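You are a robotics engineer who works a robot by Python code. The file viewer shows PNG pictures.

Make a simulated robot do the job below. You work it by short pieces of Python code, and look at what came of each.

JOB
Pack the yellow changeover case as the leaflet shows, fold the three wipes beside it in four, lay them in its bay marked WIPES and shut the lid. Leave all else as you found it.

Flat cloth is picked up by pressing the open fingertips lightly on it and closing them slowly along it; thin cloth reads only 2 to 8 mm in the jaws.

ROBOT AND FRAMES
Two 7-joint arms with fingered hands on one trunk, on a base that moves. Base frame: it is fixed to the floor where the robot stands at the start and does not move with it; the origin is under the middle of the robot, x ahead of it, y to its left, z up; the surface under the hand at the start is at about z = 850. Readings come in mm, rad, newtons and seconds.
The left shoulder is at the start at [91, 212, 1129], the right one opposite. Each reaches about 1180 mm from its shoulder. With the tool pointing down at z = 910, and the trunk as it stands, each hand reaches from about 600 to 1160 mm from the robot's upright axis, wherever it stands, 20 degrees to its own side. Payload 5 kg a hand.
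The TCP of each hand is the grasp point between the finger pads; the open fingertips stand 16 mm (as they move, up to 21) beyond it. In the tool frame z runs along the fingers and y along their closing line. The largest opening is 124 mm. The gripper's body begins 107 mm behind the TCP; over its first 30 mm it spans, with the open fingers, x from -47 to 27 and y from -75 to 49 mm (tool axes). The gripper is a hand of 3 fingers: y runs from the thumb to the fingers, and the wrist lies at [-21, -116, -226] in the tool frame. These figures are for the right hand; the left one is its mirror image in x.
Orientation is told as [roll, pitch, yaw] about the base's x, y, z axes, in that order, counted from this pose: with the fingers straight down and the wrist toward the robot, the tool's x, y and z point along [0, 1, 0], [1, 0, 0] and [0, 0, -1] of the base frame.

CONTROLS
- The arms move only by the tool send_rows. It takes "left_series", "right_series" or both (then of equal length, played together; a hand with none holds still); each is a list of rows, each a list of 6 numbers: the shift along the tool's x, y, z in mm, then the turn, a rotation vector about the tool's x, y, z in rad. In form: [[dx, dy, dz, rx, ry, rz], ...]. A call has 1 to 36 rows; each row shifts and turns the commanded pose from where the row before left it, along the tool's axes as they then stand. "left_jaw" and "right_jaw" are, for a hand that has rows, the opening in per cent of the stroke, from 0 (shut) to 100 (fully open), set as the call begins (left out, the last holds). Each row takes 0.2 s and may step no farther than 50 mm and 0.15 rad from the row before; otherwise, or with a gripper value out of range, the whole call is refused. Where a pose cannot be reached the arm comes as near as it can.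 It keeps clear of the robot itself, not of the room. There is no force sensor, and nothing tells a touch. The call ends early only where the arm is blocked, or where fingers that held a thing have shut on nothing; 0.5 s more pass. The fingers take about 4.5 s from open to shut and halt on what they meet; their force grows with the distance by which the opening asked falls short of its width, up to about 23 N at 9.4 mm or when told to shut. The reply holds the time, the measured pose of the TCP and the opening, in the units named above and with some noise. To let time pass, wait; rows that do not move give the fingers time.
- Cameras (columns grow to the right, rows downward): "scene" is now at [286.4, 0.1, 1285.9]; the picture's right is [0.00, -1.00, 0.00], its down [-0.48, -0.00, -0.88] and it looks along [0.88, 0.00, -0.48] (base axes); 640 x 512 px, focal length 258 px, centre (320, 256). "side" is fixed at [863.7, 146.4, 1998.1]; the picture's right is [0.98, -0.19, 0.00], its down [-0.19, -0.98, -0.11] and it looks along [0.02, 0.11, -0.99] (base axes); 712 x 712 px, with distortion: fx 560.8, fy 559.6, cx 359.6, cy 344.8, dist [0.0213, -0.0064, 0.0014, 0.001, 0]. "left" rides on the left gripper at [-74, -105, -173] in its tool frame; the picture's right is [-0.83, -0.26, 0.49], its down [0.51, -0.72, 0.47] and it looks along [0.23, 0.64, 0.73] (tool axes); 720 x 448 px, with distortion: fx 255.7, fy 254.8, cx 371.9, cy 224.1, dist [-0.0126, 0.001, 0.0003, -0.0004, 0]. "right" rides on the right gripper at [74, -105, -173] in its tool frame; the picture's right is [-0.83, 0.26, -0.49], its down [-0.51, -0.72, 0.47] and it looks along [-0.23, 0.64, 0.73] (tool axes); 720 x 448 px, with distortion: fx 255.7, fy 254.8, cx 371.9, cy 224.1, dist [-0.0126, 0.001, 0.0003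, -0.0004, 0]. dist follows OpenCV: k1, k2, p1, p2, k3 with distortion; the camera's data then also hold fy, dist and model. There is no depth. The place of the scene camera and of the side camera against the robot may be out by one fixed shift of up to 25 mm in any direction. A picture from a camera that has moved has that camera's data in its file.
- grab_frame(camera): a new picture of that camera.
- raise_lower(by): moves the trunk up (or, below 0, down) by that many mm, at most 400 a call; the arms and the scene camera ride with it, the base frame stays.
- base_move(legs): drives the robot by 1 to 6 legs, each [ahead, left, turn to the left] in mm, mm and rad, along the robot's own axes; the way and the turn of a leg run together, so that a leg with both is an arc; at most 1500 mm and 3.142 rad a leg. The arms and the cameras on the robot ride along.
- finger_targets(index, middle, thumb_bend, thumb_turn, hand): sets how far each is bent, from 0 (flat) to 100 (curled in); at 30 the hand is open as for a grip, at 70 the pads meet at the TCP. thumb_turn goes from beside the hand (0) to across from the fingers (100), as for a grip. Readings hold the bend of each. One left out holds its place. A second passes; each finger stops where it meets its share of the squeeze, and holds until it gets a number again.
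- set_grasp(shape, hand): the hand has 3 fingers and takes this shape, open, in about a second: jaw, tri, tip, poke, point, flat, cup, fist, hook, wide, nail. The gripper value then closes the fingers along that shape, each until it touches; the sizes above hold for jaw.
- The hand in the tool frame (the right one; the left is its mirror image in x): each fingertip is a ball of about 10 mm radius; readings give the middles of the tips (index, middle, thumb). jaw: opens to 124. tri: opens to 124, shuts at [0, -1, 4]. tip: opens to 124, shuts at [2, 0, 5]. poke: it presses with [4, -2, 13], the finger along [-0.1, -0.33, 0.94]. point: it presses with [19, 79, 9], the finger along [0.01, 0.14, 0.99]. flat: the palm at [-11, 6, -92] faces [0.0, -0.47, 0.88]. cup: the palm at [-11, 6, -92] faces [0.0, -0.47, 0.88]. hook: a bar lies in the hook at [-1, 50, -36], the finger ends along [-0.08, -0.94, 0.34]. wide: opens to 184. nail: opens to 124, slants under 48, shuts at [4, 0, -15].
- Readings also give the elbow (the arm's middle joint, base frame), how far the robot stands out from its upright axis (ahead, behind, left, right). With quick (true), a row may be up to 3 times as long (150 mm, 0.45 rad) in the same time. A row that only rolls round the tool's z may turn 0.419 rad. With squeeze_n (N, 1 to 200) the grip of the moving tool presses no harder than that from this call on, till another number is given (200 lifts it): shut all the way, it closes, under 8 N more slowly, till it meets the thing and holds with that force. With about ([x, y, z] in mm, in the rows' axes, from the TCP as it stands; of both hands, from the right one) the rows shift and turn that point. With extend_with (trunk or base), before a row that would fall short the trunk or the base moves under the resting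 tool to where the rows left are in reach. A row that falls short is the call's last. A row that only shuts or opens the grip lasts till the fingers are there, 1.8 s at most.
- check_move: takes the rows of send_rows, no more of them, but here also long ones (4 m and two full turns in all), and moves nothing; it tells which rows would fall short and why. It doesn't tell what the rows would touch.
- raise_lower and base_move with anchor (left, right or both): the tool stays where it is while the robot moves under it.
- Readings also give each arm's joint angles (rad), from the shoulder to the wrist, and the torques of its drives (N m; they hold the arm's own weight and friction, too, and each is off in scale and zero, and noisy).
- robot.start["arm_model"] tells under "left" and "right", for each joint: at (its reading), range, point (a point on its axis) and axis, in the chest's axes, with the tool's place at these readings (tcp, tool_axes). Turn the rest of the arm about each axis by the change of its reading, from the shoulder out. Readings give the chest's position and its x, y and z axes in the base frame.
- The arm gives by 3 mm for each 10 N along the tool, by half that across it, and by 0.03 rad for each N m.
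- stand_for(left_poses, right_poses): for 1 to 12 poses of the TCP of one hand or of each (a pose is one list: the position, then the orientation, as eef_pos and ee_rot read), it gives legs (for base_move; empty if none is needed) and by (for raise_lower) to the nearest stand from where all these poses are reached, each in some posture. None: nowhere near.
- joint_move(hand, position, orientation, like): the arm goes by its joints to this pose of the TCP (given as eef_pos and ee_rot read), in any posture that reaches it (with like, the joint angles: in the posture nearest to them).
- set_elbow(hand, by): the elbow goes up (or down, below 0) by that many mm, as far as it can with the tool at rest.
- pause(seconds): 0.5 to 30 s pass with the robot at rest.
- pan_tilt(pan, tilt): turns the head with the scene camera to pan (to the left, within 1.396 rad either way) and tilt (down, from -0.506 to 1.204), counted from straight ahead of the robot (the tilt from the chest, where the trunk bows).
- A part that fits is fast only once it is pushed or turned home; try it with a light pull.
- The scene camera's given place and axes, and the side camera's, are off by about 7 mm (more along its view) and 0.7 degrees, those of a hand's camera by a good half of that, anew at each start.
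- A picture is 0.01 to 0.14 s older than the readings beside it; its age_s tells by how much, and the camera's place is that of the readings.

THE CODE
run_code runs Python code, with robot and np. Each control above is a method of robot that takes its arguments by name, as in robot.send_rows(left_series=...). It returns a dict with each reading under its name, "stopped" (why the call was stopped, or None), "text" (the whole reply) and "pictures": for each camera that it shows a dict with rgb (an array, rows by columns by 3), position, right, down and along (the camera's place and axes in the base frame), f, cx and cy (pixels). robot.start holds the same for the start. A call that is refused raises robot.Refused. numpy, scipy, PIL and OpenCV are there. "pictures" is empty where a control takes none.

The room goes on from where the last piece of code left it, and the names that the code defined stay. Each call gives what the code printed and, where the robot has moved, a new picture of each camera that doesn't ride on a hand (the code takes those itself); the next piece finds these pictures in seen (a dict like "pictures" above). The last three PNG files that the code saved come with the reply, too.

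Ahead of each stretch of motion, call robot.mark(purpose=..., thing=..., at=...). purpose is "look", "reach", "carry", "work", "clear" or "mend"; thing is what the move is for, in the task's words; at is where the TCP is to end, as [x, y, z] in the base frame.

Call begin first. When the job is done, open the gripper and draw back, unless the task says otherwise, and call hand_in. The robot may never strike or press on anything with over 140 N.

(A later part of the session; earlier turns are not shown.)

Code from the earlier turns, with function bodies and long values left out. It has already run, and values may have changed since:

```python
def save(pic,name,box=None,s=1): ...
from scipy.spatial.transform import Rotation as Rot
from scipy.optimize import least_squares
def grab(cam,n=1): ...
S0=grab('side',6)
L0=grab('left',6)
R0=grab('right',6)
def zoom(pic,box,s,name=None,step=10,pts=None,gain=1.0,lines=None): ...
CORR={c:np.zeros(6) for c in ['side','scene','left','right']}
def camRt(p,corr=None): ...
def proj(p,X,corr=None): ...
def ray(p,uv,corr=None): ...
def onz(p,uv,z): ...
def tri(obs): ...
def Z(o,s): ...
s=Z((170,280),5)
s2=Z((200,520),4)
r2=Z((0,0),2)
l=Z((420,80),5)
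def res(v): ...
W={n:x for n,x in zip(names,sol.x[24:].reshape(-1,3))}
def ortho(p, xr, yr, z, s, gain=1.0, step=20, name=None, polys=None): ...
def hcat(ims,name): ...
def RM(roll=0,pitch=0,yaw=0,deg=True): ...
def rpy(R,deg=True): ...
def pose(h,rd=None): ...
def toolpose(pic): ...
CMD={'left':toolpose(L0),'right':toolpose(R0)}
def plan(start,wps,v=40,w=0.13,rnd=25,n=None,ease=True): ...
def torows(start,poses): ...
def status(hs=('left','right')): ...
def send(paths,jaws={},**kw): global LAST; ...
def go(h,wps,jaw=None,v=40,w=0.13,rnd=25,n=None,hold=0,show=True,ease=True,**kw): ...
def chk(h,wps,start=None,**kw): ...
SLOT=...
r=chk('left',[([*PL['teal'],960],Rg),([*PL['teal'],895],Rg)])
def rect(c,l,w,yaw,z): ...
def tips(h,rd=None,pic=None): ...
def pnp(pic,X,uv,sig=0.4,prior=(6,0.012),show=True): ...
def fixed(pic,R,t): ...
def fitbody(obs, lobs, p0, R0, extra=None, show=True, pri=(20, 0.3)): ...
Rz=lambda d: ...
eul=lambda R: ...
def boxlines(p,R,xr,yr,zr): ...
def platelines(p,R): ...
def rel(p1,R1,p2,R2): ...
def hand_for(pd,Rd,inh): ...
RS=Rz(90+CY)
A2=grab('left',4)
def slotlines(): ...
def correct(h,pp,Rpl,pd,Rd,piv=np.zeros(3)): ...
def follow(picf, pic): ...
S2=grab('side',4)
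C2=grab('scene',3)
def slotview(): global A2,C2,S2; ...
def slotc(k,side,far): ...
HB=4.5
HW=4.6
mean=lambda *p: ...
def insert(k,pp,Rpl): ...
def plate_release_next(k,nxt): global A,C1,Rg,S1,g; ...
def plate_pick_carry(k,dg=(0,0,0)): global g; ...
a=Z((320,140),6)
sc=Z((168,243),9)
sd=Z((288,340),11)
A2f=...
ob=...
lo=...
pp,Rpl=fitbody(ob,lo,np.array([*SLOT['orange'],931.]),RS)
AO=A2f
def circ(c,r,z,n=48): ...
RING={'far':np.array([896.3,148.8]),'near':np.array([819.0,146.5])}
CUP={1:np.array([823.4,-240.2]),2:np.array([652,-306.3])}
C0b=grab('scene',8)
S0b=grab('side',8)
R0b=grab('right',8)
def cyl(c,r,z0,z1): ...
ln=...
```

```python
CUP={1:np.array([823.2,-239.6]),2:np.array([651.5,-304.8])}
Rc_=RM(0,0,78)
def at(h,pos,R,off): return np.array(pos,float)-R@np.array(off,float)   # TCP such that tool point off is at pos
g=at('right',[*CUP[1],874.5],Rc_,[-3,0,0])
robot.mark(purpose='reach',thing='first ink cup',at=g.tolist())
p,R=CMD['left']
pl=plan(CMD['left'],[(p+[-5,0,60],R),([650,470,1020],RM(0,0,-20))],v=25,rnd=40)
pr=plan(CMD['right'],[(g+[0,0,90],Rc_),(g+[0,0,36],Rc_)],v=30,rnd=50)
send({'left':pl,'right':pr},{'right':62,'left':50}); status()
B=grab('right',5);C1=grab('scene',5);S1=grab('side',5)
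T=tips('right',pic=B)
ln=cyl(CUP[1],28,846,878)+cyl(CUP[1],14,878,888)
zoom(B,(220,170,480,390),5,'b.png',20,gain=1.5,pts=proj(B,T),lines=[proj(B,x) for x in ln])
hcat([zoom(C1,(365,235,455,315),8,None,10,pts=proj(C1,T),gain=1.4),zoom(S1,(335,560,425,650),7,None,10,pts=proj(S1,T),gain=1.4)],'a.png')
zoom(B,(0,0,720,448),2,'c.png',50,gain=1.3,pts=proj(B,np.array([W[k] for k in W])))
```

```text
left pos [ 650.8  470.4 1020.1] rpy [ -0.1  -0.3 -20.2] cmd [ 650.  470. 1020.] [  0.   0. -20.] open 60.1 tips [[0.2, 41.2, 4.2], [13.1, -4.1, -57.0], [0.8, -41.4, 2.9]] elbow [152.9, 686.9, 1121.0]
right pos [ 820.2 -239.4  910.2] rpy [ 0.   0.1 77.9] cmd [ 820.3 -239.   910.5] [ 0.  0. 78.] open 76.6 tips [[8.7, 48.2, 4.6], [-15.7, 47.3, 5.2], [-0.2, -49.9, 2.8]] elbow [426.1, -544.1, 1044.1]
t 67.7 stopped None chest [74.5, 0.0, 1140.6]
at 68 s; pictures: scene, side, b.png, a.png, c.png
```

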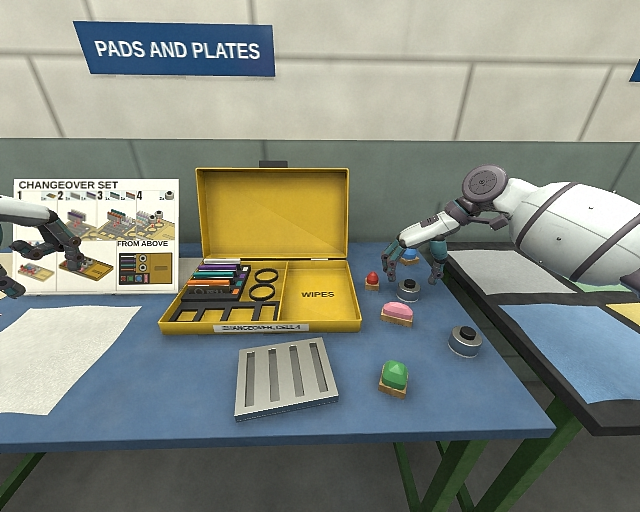

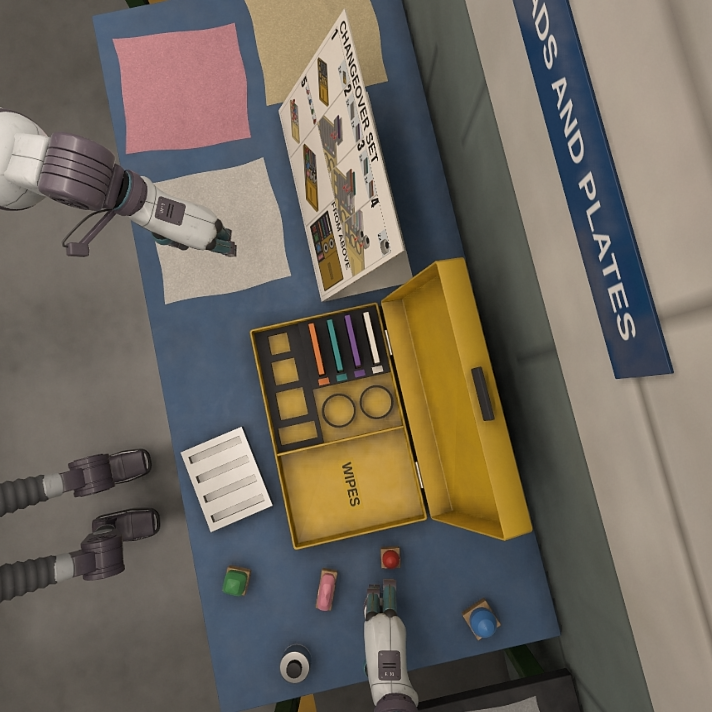

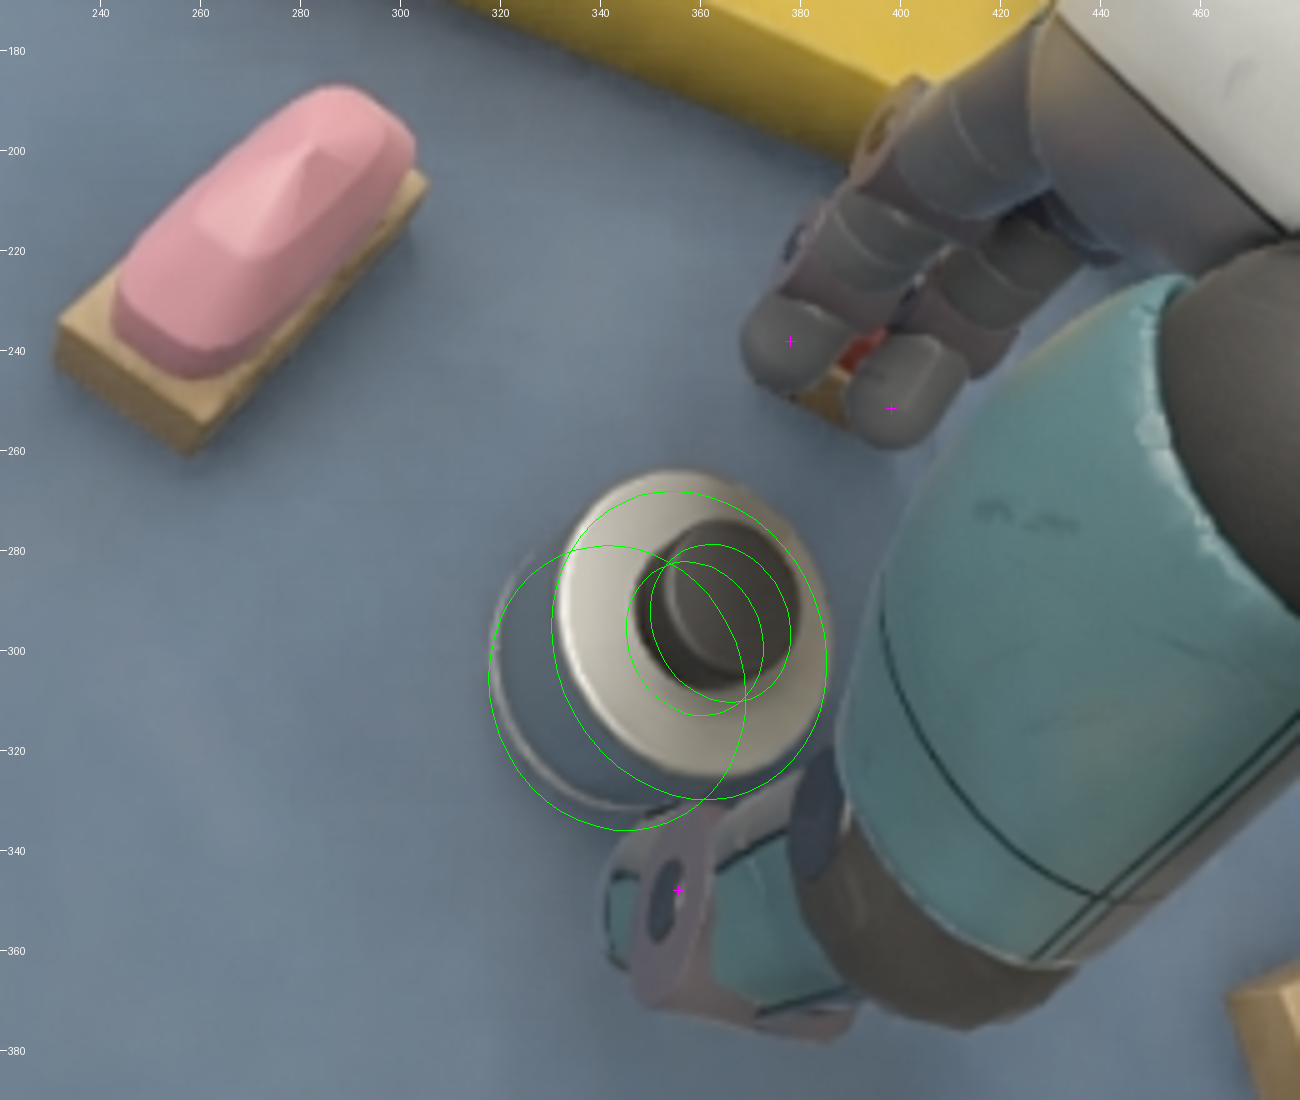

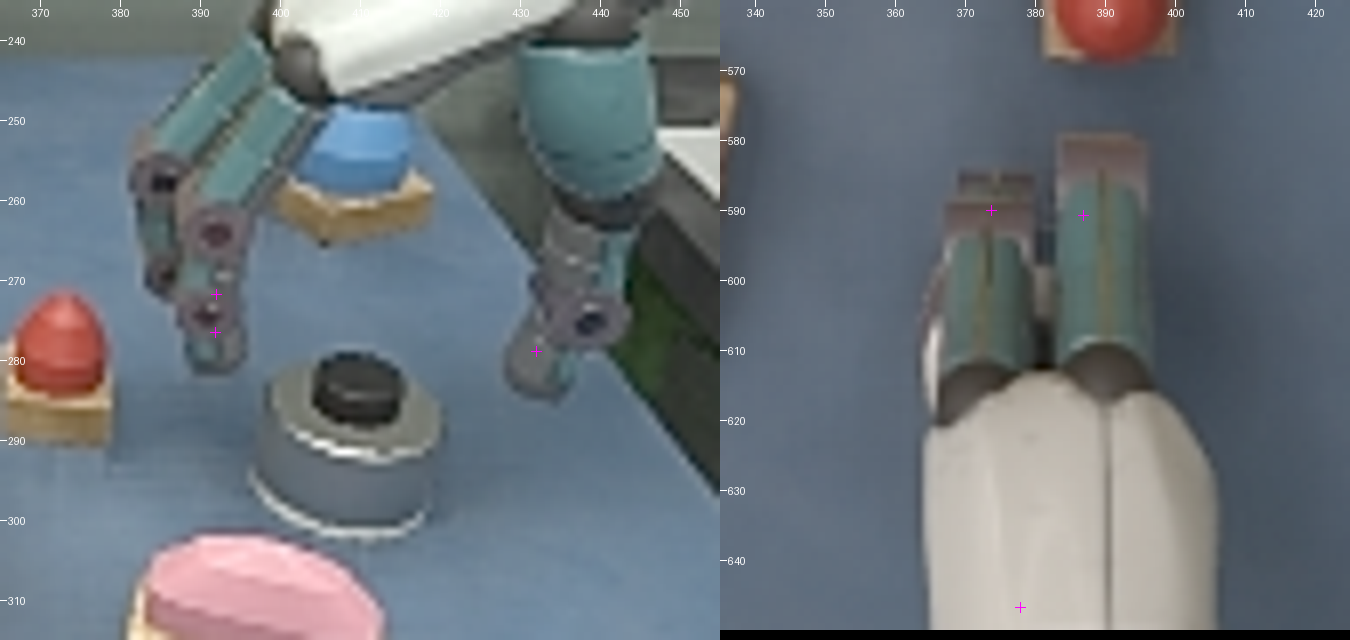

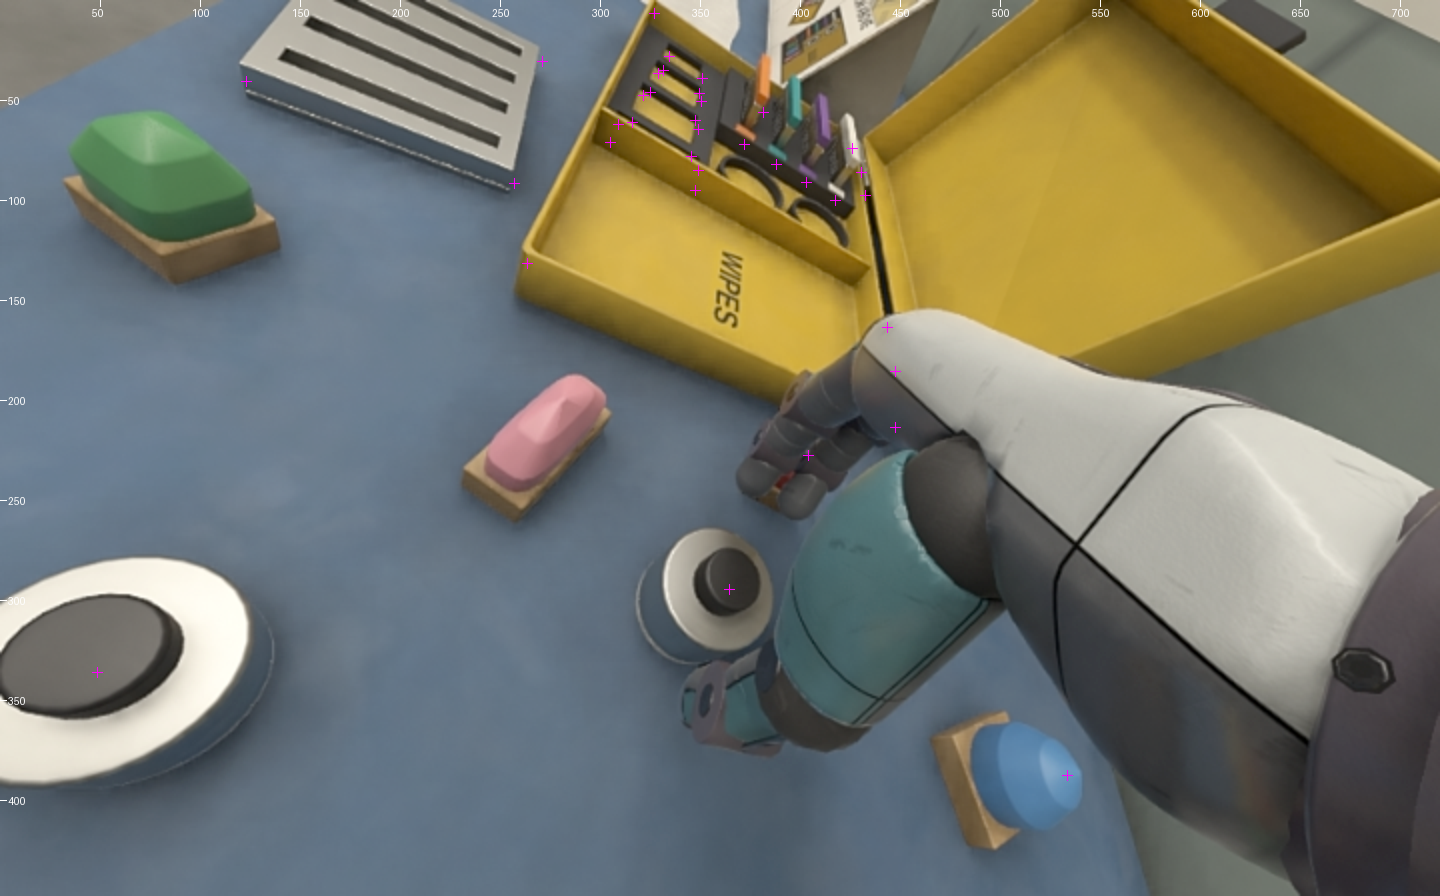

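```python
a=Z((220,170),5); sc=Z((365,235),8)
Bf=pnp(B,[W['FR'],W['kFR'],W['kBR'],W['kBL'],W['to'],W['tw'],np.r_[CUP[1],888],np.r_[CUP[2],888],[938.9,92,877]],
 [r2(528,249),r2(240,63),r2(515,170),r2(541,47),r2(745,131),r2(837,191),a(733,598),r2(82,652),r2(868,265)],prior=(6,0.02))
ti=tri([(Bf,a(788,343)),(C1,sc(216,346))]); print(ti-T[0])
Rc,tc=camRt(Bf); p,R=toolpose(B)
print('cam in told tool',R.T@(tc-p))
# pads
cz=Z((355,235),8)
print('pink', [tri(o) for o in ([(Bf,a(57,321)),(C0b,cz(461,686))],[(Bf,a(207,424))  ,(S0b,s2(527,361))],[(Bf,a(429,183)),(S0b,s2(550,205))],[(Bf,a(53,360)),(C0b,cz(452,742))],[(Bf,a(309,143)),(S0b,s2(507,292)),(C0b,cz(333,548))])])
zoom(Bf,(20,45,150,150),8,'a.png',10,gain=1.3); zoom(Bf,(455,345,555,435),10,'b.png',10,gain=1.3); zoom(S0b,(215,560,345,620),11,'c.png',10,gain=1.3)
```

```text
pnp err [0.8 0.4 1.  0.4 1.4 0.5 0.7 0.3 2.1] cam shift [ 2.3 -1.3 -7.1] rot [-0.1  0.1 -0.1]
[ 2.2 -2.2 -7.8]
cam in told tool [  71.9 -102.  -166.7]
pink [array([ 706.7, -215.6,  863.6]), array([ 734.3, -224.7,  861.4]), array([ 758.4, -157.2,  858.2]), array([ 706.7, -214. ,  844.9]), array([ 733.2, -182.7,  890.4])]
at 68 s; pictures: a.png, b.png, c.png
```

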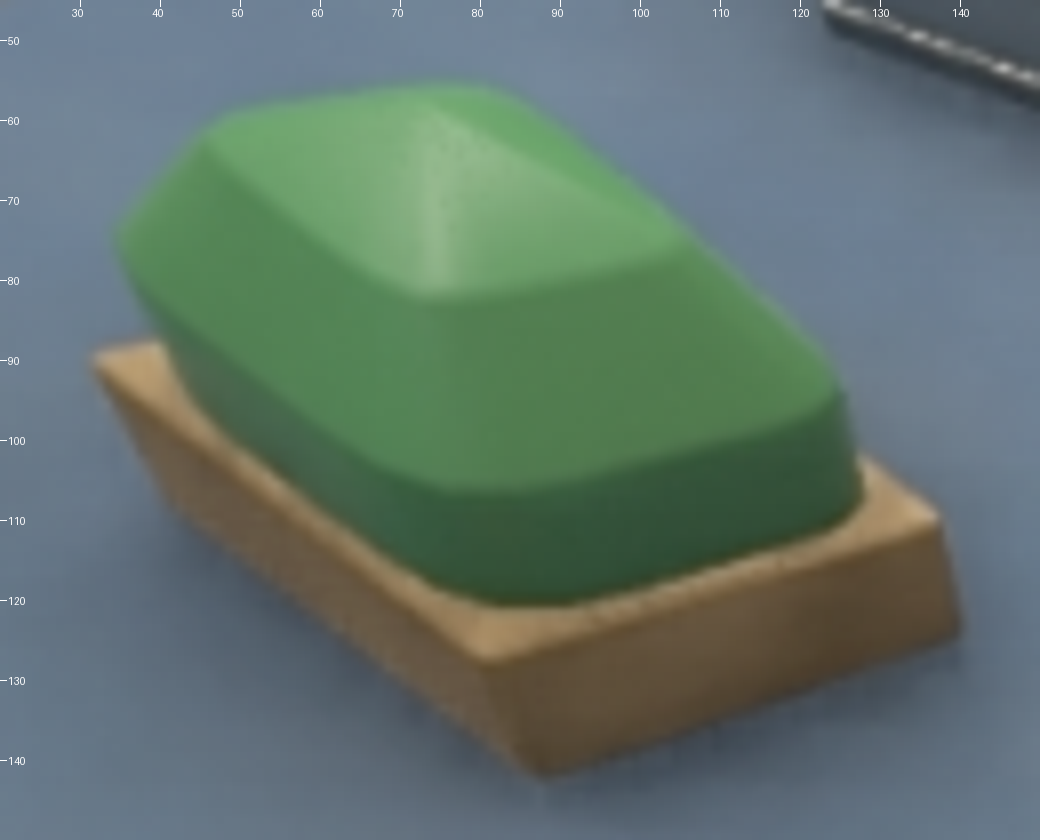

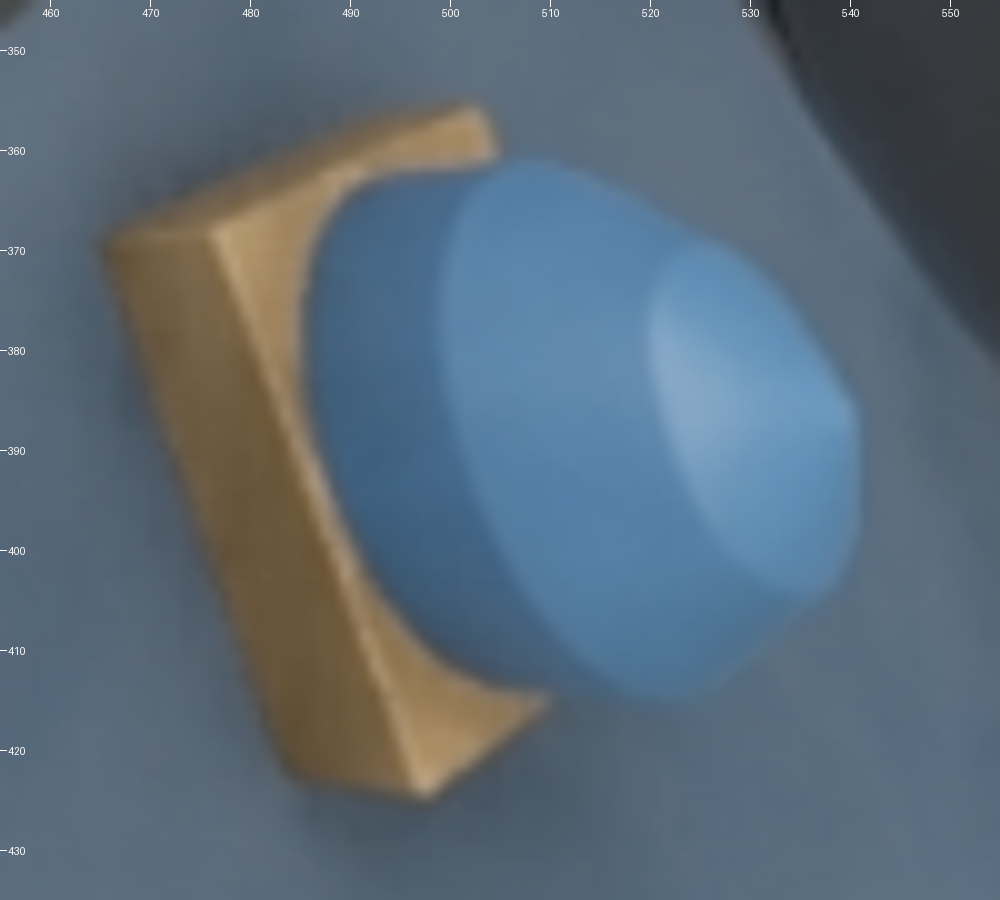

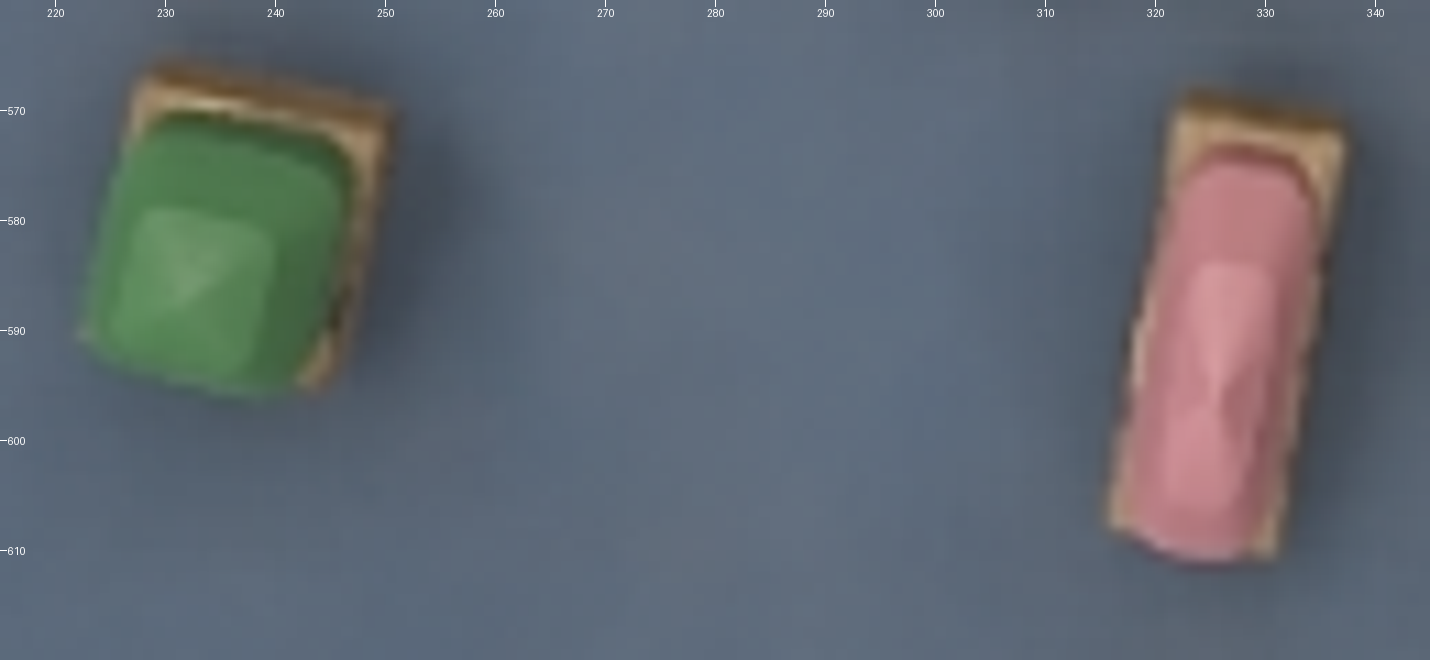

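```python
B1=Bf
OFFT=np.array([-2.2,1.8,7])
g=g+OFFT
go('right',[(g,Rc_)],v=12,jaw=56)
go('right',[(g,Rc_)],jaw=0,n=1,squeeze_n=18)
Bg=grab('right',4)
robot.mark(purpose='carry',thing='first ink cup',at=[*RING['far'],885])
t2=at('right',[*RING['far'],874.5+7+18],Rc_,[-3,0,0])+OFFT
ps=plan(CMD['right'],[(g+[0,0,70],Rc_),(t2+[0,0,45],Rc_),(t2,Rc_)],v=34,rnd=40)
send({'right':[(g+[0,0,4],Rc_)]+ps}); status(['right'])
B=grab('right',5);C1=grab('scene',5);S1=grab('side',5);A=grab('left',5)
zoom(follow(B1,Bg),(300,220,420,350),6,'c.png',20,gain=1.5,lines=[proj(follow(B1,Bg),x) for x in cyl(CUP[1],28,846,878)+cyl(CUP[1],14,878,888)])
Bp=follow(B1,B)
zoom(B,(200,130,480,400),5,'b.png',20,gain=1.5,lines=[proj(Bp,circ(RING[k],r_,862.5)) for k in RING for r_ in (30,33.3)],pts=proj(Bp,np.array([W[k] for k in W])))
hcat([zoom(C1,(230,230,310,310),8,None,10,gain=1.4),zoom(A,(480,120,600,240),6,None,10,gain=1.4)],'a.png')
```

```text
right pos [ 817.4 -237.8  881.3] rpy [ 0.   0.1 77.9] cmd [ 818.1 -237.2  881.5] [ 0.  0. 78.] open 69.7 tips [[9.1, 44.0, 5.1], [-14.7, 45.0, 5.8], [-0.5, -45.6, 3.5]] elbow [421.2, -545.1, 1029.9]
t 68.8 stopped None chest [74.3, 0.0, 1140.6]
right pos [ 817.6 -237.9  880.8] rpy [ 0.   0.1 77.9] cmd [ 818.1 -237.2  881.5] [ 0.  0. 78.] open 48.4 tips [[9.3, 31.8, 5.1], [-16.1, 32.7, 3.4], [0.3, -35.2, 2.7]] elbow [421.2, -545.1, 1029.9]
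t 70.4 stopped None chest [74.5, -0.1, 1140.6]
right pos [891.6 150.5 906.4] rpy [ 0.1  0.1 77.8] cmd [891.2 151.2 906.5] [ 0.  0. 78.] open 48.2 tips [[9.3, 31.8, 5.1], [-16.4, 32.6, 3.5], [-0.3, -36.0, 3.3]] elbow [563.9, -261.2, 1063.0]
t 74.5 stopped None chest [74.5, 0.1, 1139.8]
at 74 s; pictures: scene, side, c.png, b.png, a.png
```

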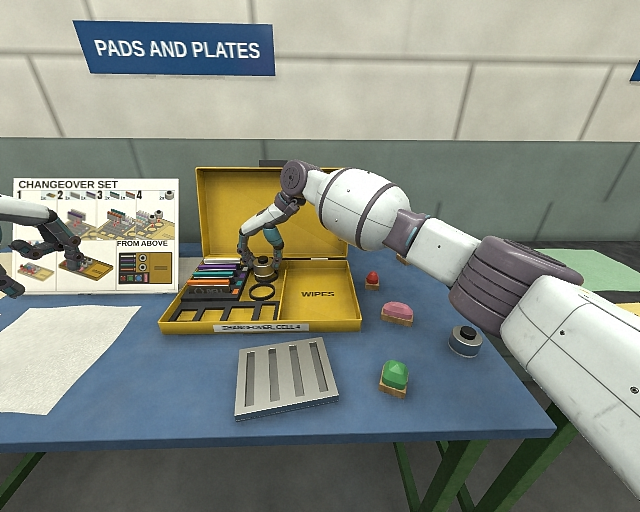

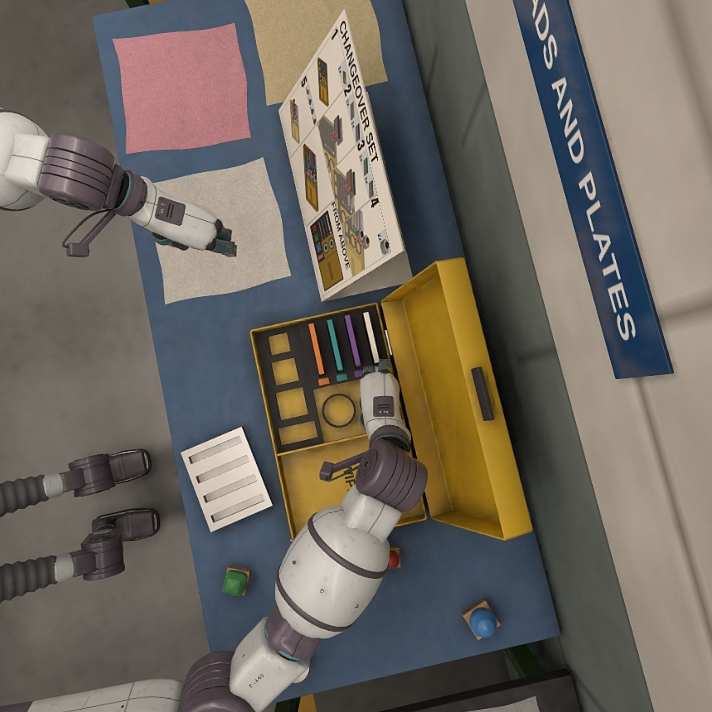

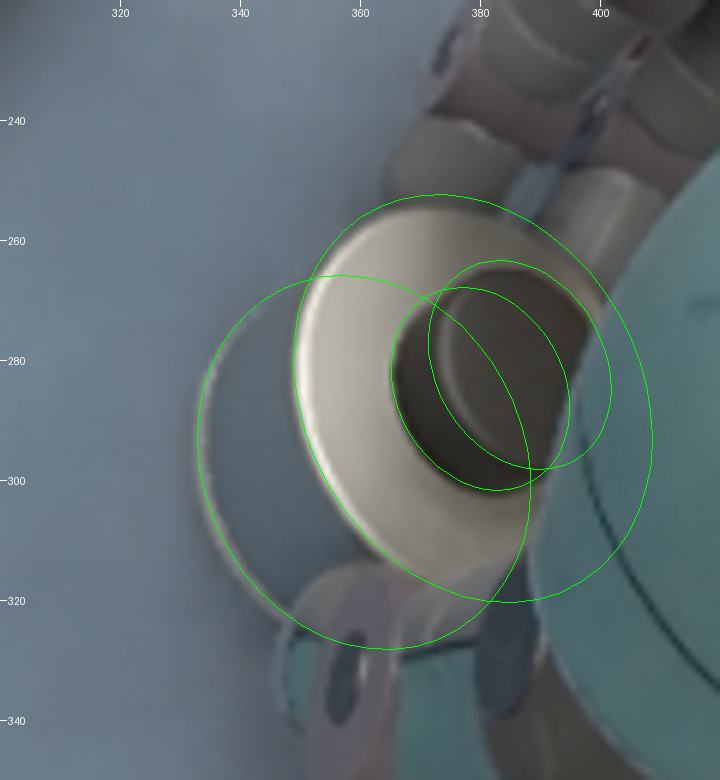

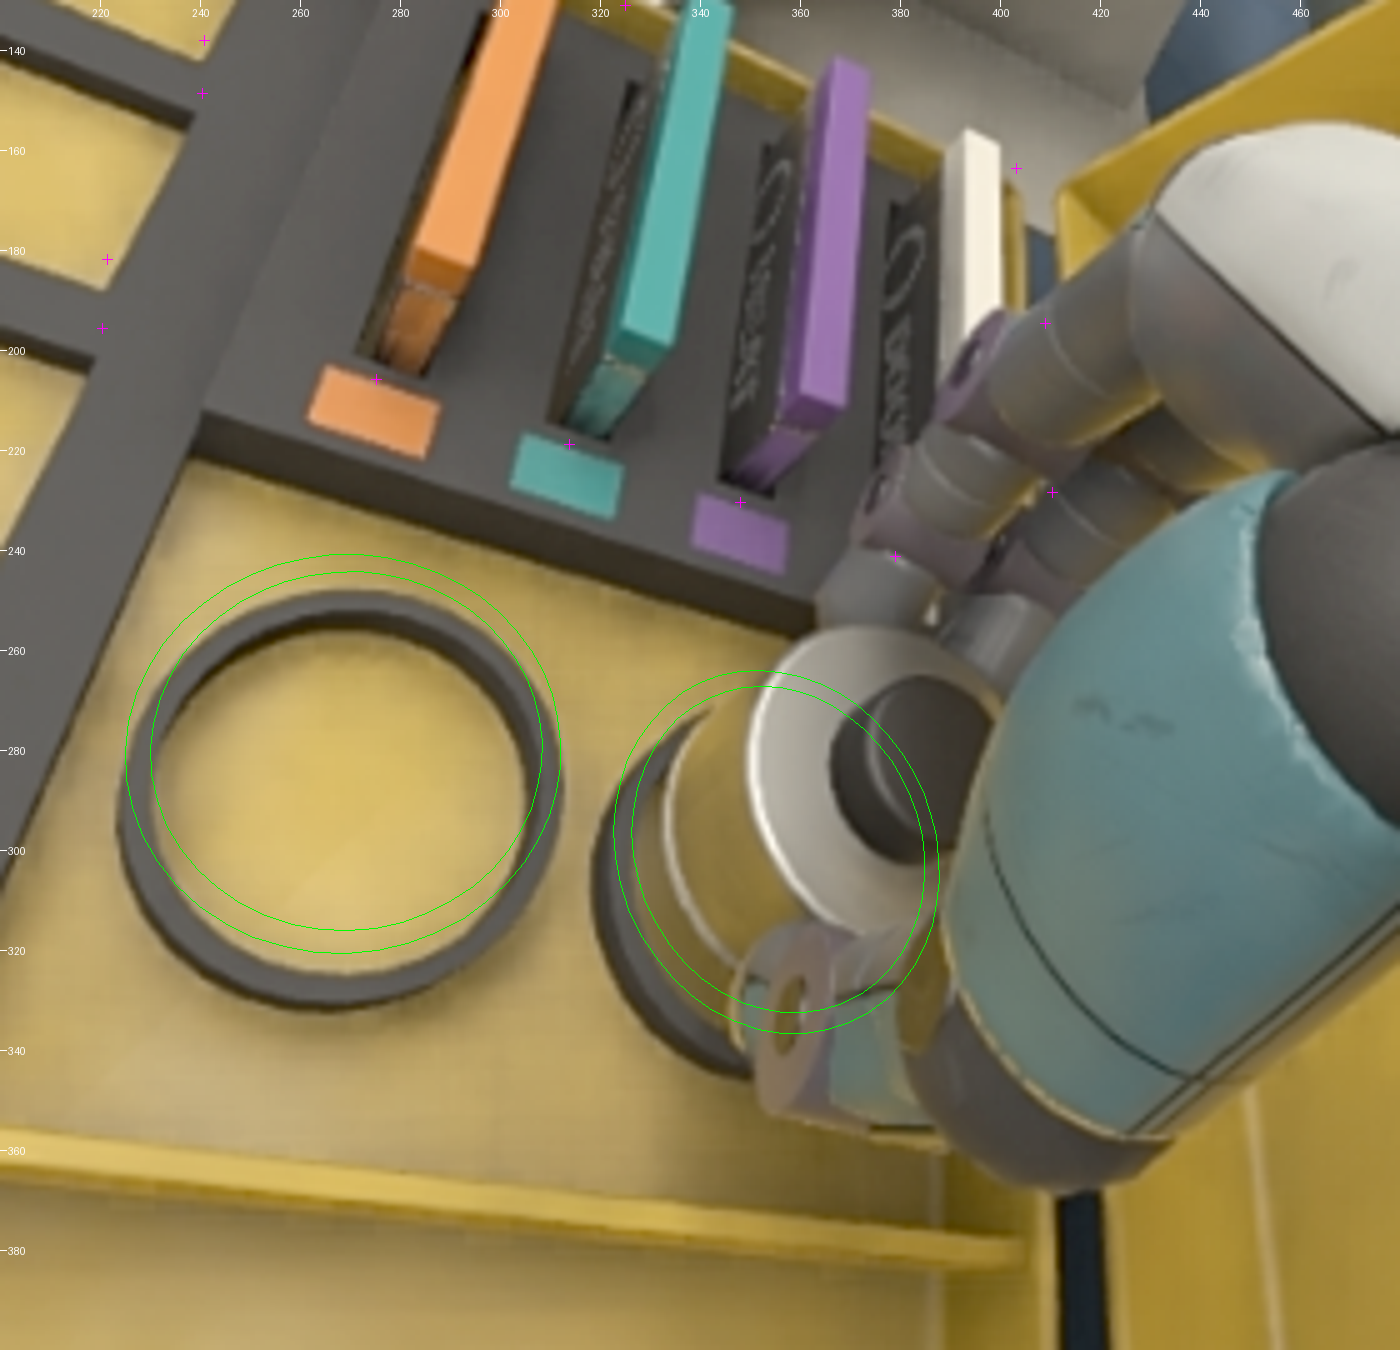

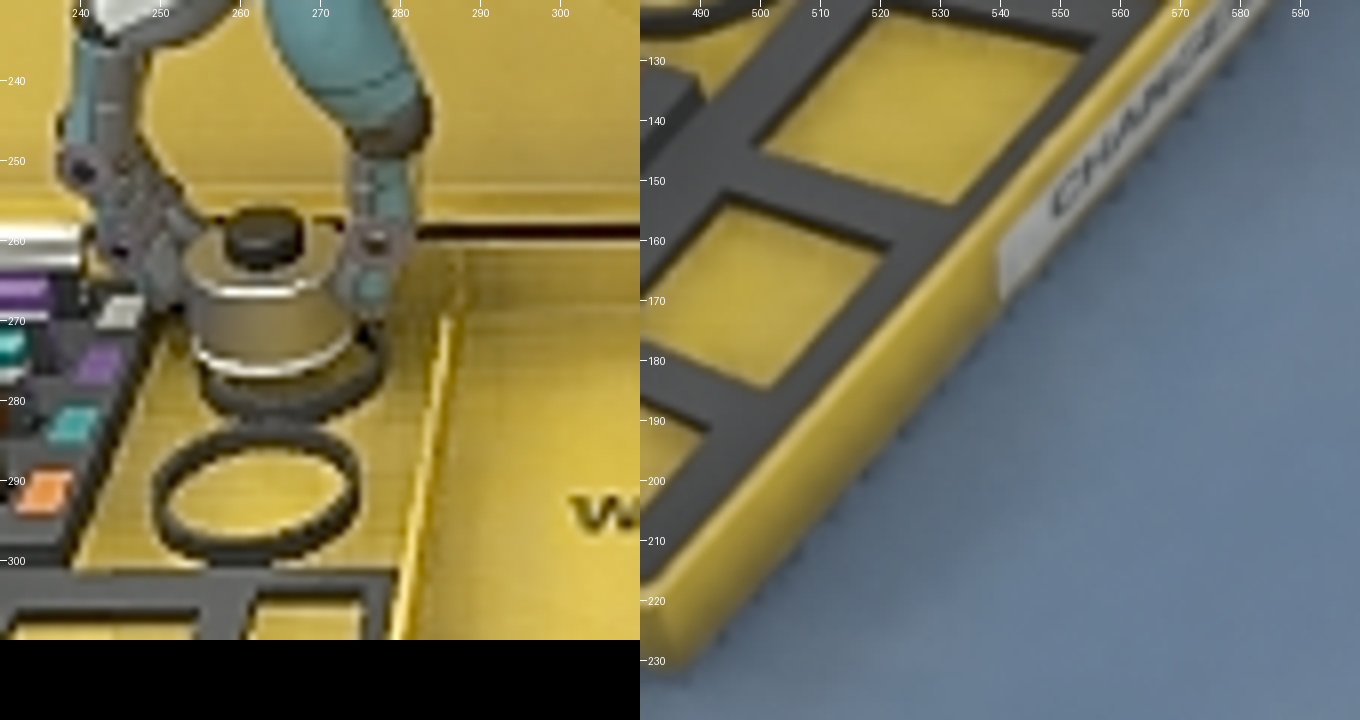

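```python
a=Z((200,130),5); sc=Z((230,230),8)
def cdist(pic,X,uv,corr=None):
    U=proj(pic,X,corr); d=np.linalg.norm(U-uv,axis=1); i=min(d.argmin(),len(U)-2); t=U[i+1]-U[i]; t/=np.linalg.norm(t); e=uv-U[i]; return t[0]*e[1]-t[1]*e[0]
def pnp2(pic,X,uv,curves=[],sig=0.4,prior=(6,0.01)):
    c0=CORR[pic['cam']]; X=np.array(X);uv=np.array(uv)
    f=lambda c:np.r_[((proj(pic,X,c)-uv)/sig).ravel(),[cdist(pic,C,u,c)/sig for C,u in curves],(c-c0)[:3]/prior[0],(c-c0)[3:]/prior[1]]
    s_=least_squares(f,c0,loss='soft_l1',x_scale=[1,1,1,.003,.003,.003]);c=s_.x
    R1_,t1=camRt(pic,c);R0_,t0=camRt(pic)
    print('pnp err',np.linalg.norm(proj(pic,X,c)-uv,axis=1),s_.fun[2*len(X):-6]*sig,'cam shift',t1-t0,'rot',np.degrees(Rot.from_matrix(R1_@R0_.T).as_rotvec()).round(2))
    return fixed(pic,R1_,t1)
cn=lambda k,r_,z=862.5:circ(RING[k],r_,z,200)
Bf=pnp2(B,[W['to'],W['tt'],W['tp'],W['bBL'],W['gBR'],W['gBL'],W['rBR']],
 [mean((327,364),(442,403),(427,460),(305,418)),mean((521,433),(625,466),(615,520),(509,483)),mean((698,492),(788,523),(784,574),(691,540)),a(95,356),a(105,291),a(196,115),a(203,62)],
 [(cn('near',33.3),a(345,590)),(cn('near',33.3),a(563,790)),(cn('near',30),a(153,800)),(cn('near',30),a(335,975)),(cn('far',33.3,853),a(591,880)),(cn('far',33.3,853),a(660,1035))])
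def fitcup(obs,p0):
    def f(v):
        R=Rot.from_rotvec([v[3],v[4],0]).as_matrix()
        return np.r_[[cdist(pic,circ([0,0],r_,z,200)@R.T+p0+v[:3],uv)/0.4 for pic,r_,z,uv in obs],v[:3]/np.array([10,10,3]),v[3:]/0.02]
    s_=least_squares(f,np.zeros(5),loss='soft_l1',x_scale=[1,1,1,.02,.02]);print('res',s_.fun*0.4,'tilt',np.degrees(s_.x[3:]));return p0+s_.x[:3]
cp=fitcup([(Bf,28.2,0,a(663,815)),(Bf,28.2,0,a(700,935)),(Bf,28.2,0,a(700,722)),(Bf,28,32,a(748,770)),(Bf,28,32,a(865,626)),(Bf,28,32,a(800,905)),(Bf,14,32,a(829,765)),(Bf,14,32,a(910,864)),(Bf,14,42,a(925,675)),
 (C1,28.2,0,sc(265,378)),(C1,28.2,0,sc(193,335)),(C1,28,32,sc(255,296)),(C1,14,42,sc(264,208)),(C1,14,42,sc(303,228)),(C1,14,42,sc(225,228))],np.r_[RING['far'],872.])
print(cp,RING['far'])
zoom(Bf,(300,230,420,360),8,'b.png',20,gain=1.5,lines=[proj(Bf,x) for x in cyl(cp,28,cp[2],cp[2]+32)+cyl(cp,14,cp[2]+32,cp[2]+42)+[cn('far',30)]])
```

```text
pnp err [0.1 0.3 0.1 1.1 0.6 0.7 0.5] [-0.1  0.5 -0.8  0.1  0.7  0.1] cam shift [-2.6  5.6 -5. ] rot [-0.5 -0.6 -0.4]
res [ 0.   0.2  0.  -0.2 -0.7  0.9 -0.6 -0.6  0.8  0.5  0.2  0.2  0.2 -0.  -0.2 -0.   0.2 -0.2 -0.1  0.1] tilt [-0.3  0.4]
[895.8 154.1 870.8] [896.3 148.8]
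at 74 s; pictures: b.png
```

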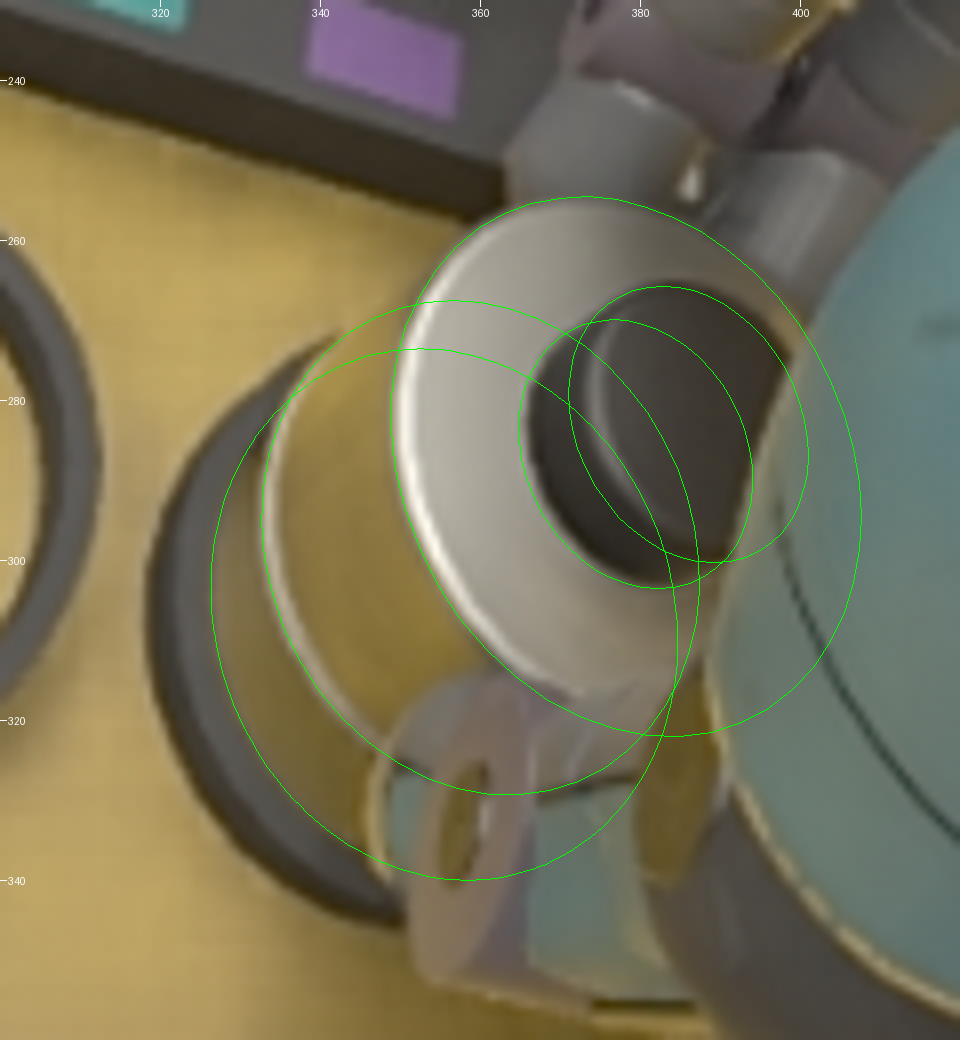

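```python
p,R=CMD['right']; d=np.r_[RING['far'],853]-cp
go('right',[(p+[d[0],d[1],-4],R),(p+d,R)],v=4.5,rnd=0)
B2=grab('right',4);C1=grab('scene',4)
zoom(B2,(280,220,420,360),6,'b.png',20,gain=1.5);zoom(C1,(230,230,310,310),8,'a.png',10,gain=1.4)
```

```text
right pos [891.5 145.2 889.3] rpy [ 0.1  0.1 77.8] cmd [891.7 146.  888.7] [ 0.  0. 78.] open 48.2 tips [[9.3, 31.8, 5.1], [-16.4, 32.6, 3.5], [-0.3, -36.0, 3.3]] elbow [562.0, -265.0, 1052.0]
t 76.0 stopped None chest [74.5, -0.0, 1139.8]
at 76 s; pictures: scene, side, b.png, a.png
```

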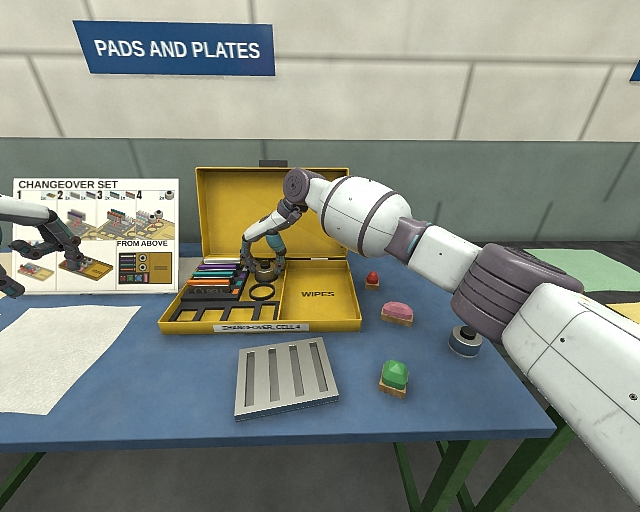

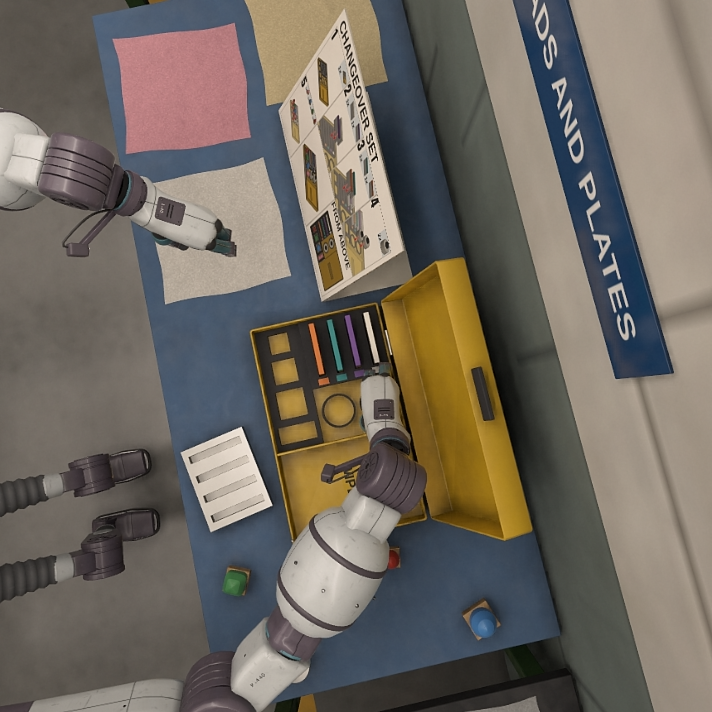

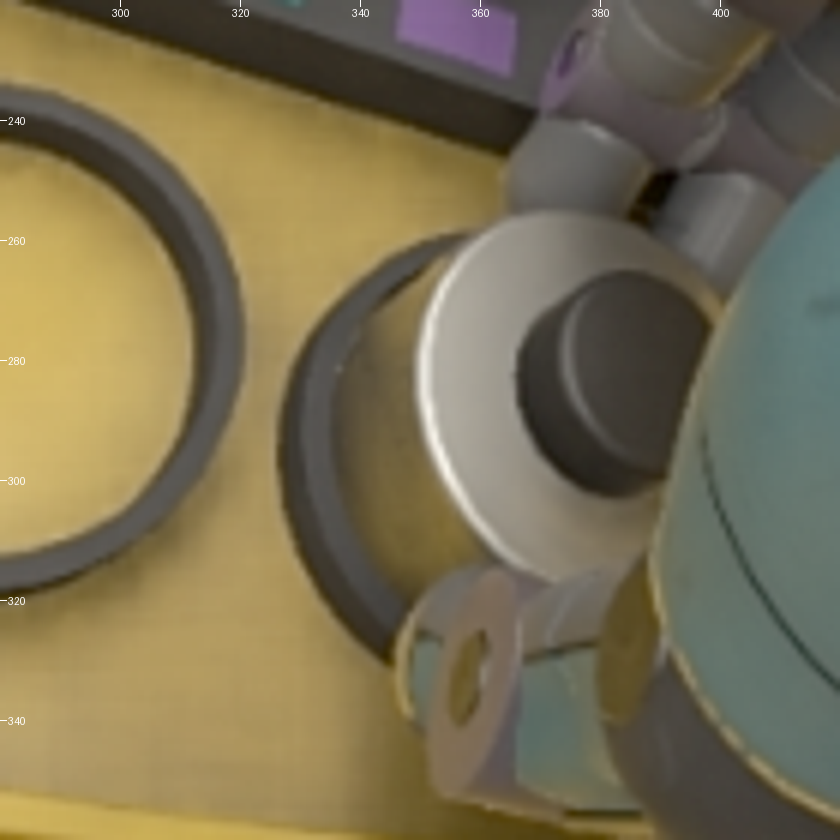

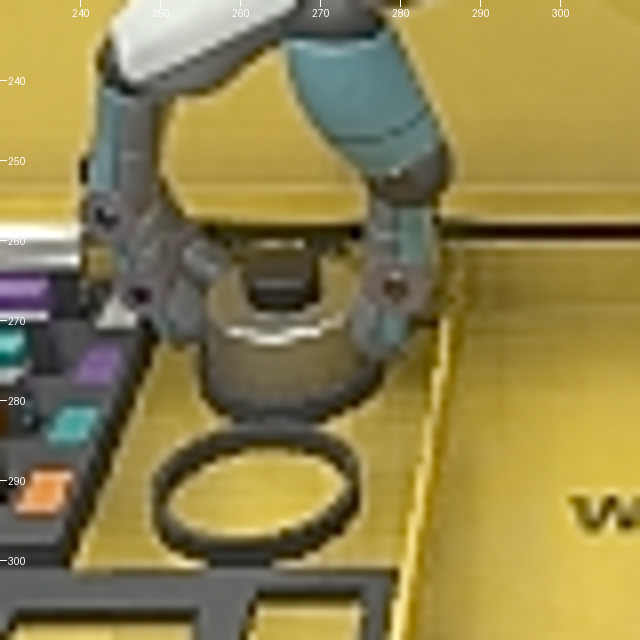

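```python
p,R=CMD['right']; PUT1=p.copy()
robot.mark(purpose='clear',thing='first ink cup',at=(p+[0,0,50]).tolist())
send({'right':[(p,R)]*3+[(p+[0,0,8],R)]},{'right':51}); status(['right'])
g=at('right',[*CUP[2],874.5],Rc_,[-3,0,0])+OFFT
robot.mark(purpose='reach',thing='second ink cup',at=g.tolist())
go('right',[(p+[0,0,60],R),(g+[0,0,70],Rc_),(g+[0,0,32],Rc_)],v=38,rnd=40,jaw=58)
B=grab('right',5);C1=grab('scene',5);S1=grab('side',5)
Bp=follow(B1,B);T=tips('right',pic=B)-OFFT
zoom(Bp,(200,120,500,400),4.5,'b.png',20,gain=1.5,pts=proj(Bp,T),lines=[proj(Bp,x) for x in cyl(CUP[2],28,846,878)+cyl(CUP[2],14,878,888)])
hcat([zoom(C1,(425,285,515,375),7,None,10,pts=proj(C1,T),gain=1.4),zoom(S1,(310,370,410,440),7,None,10,gain=1.4)],'a.png')
```

```text
right pos [891.2 145.1 896.2] rpy [ 0.1  0.1 77.8] cmd [891.7 146.  896.7] [ 0.  0. 78.] open 61.8 tips [[9.2, 41.1, 5.3], [-15.0, 41.4, 4.7], [-0.3, -42.9, 2.3]] elbow [562.0, -265.0, 1055.1]
t 78.2 stopped None chest [74.1, -0.0, 1139.8]
right pos [ 645.2 -302.9  913.3] rpy [ 0.   0.2 77.9] cmd [ 646.4 -302.4  913.5] [ 0.  0. 78.] open 69.5 tips [[8.5, 44.5, 5.0], [-14.7, 44.9, 4.3], [-0.1, -46.9, 2.7]] elbow [270.9, -652.1, 1067.0]
t 82.2 stopped None chest [74.2, 0.0, 1141.4]
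at 82 s; pictures: scene, side, b.png, a.png
```

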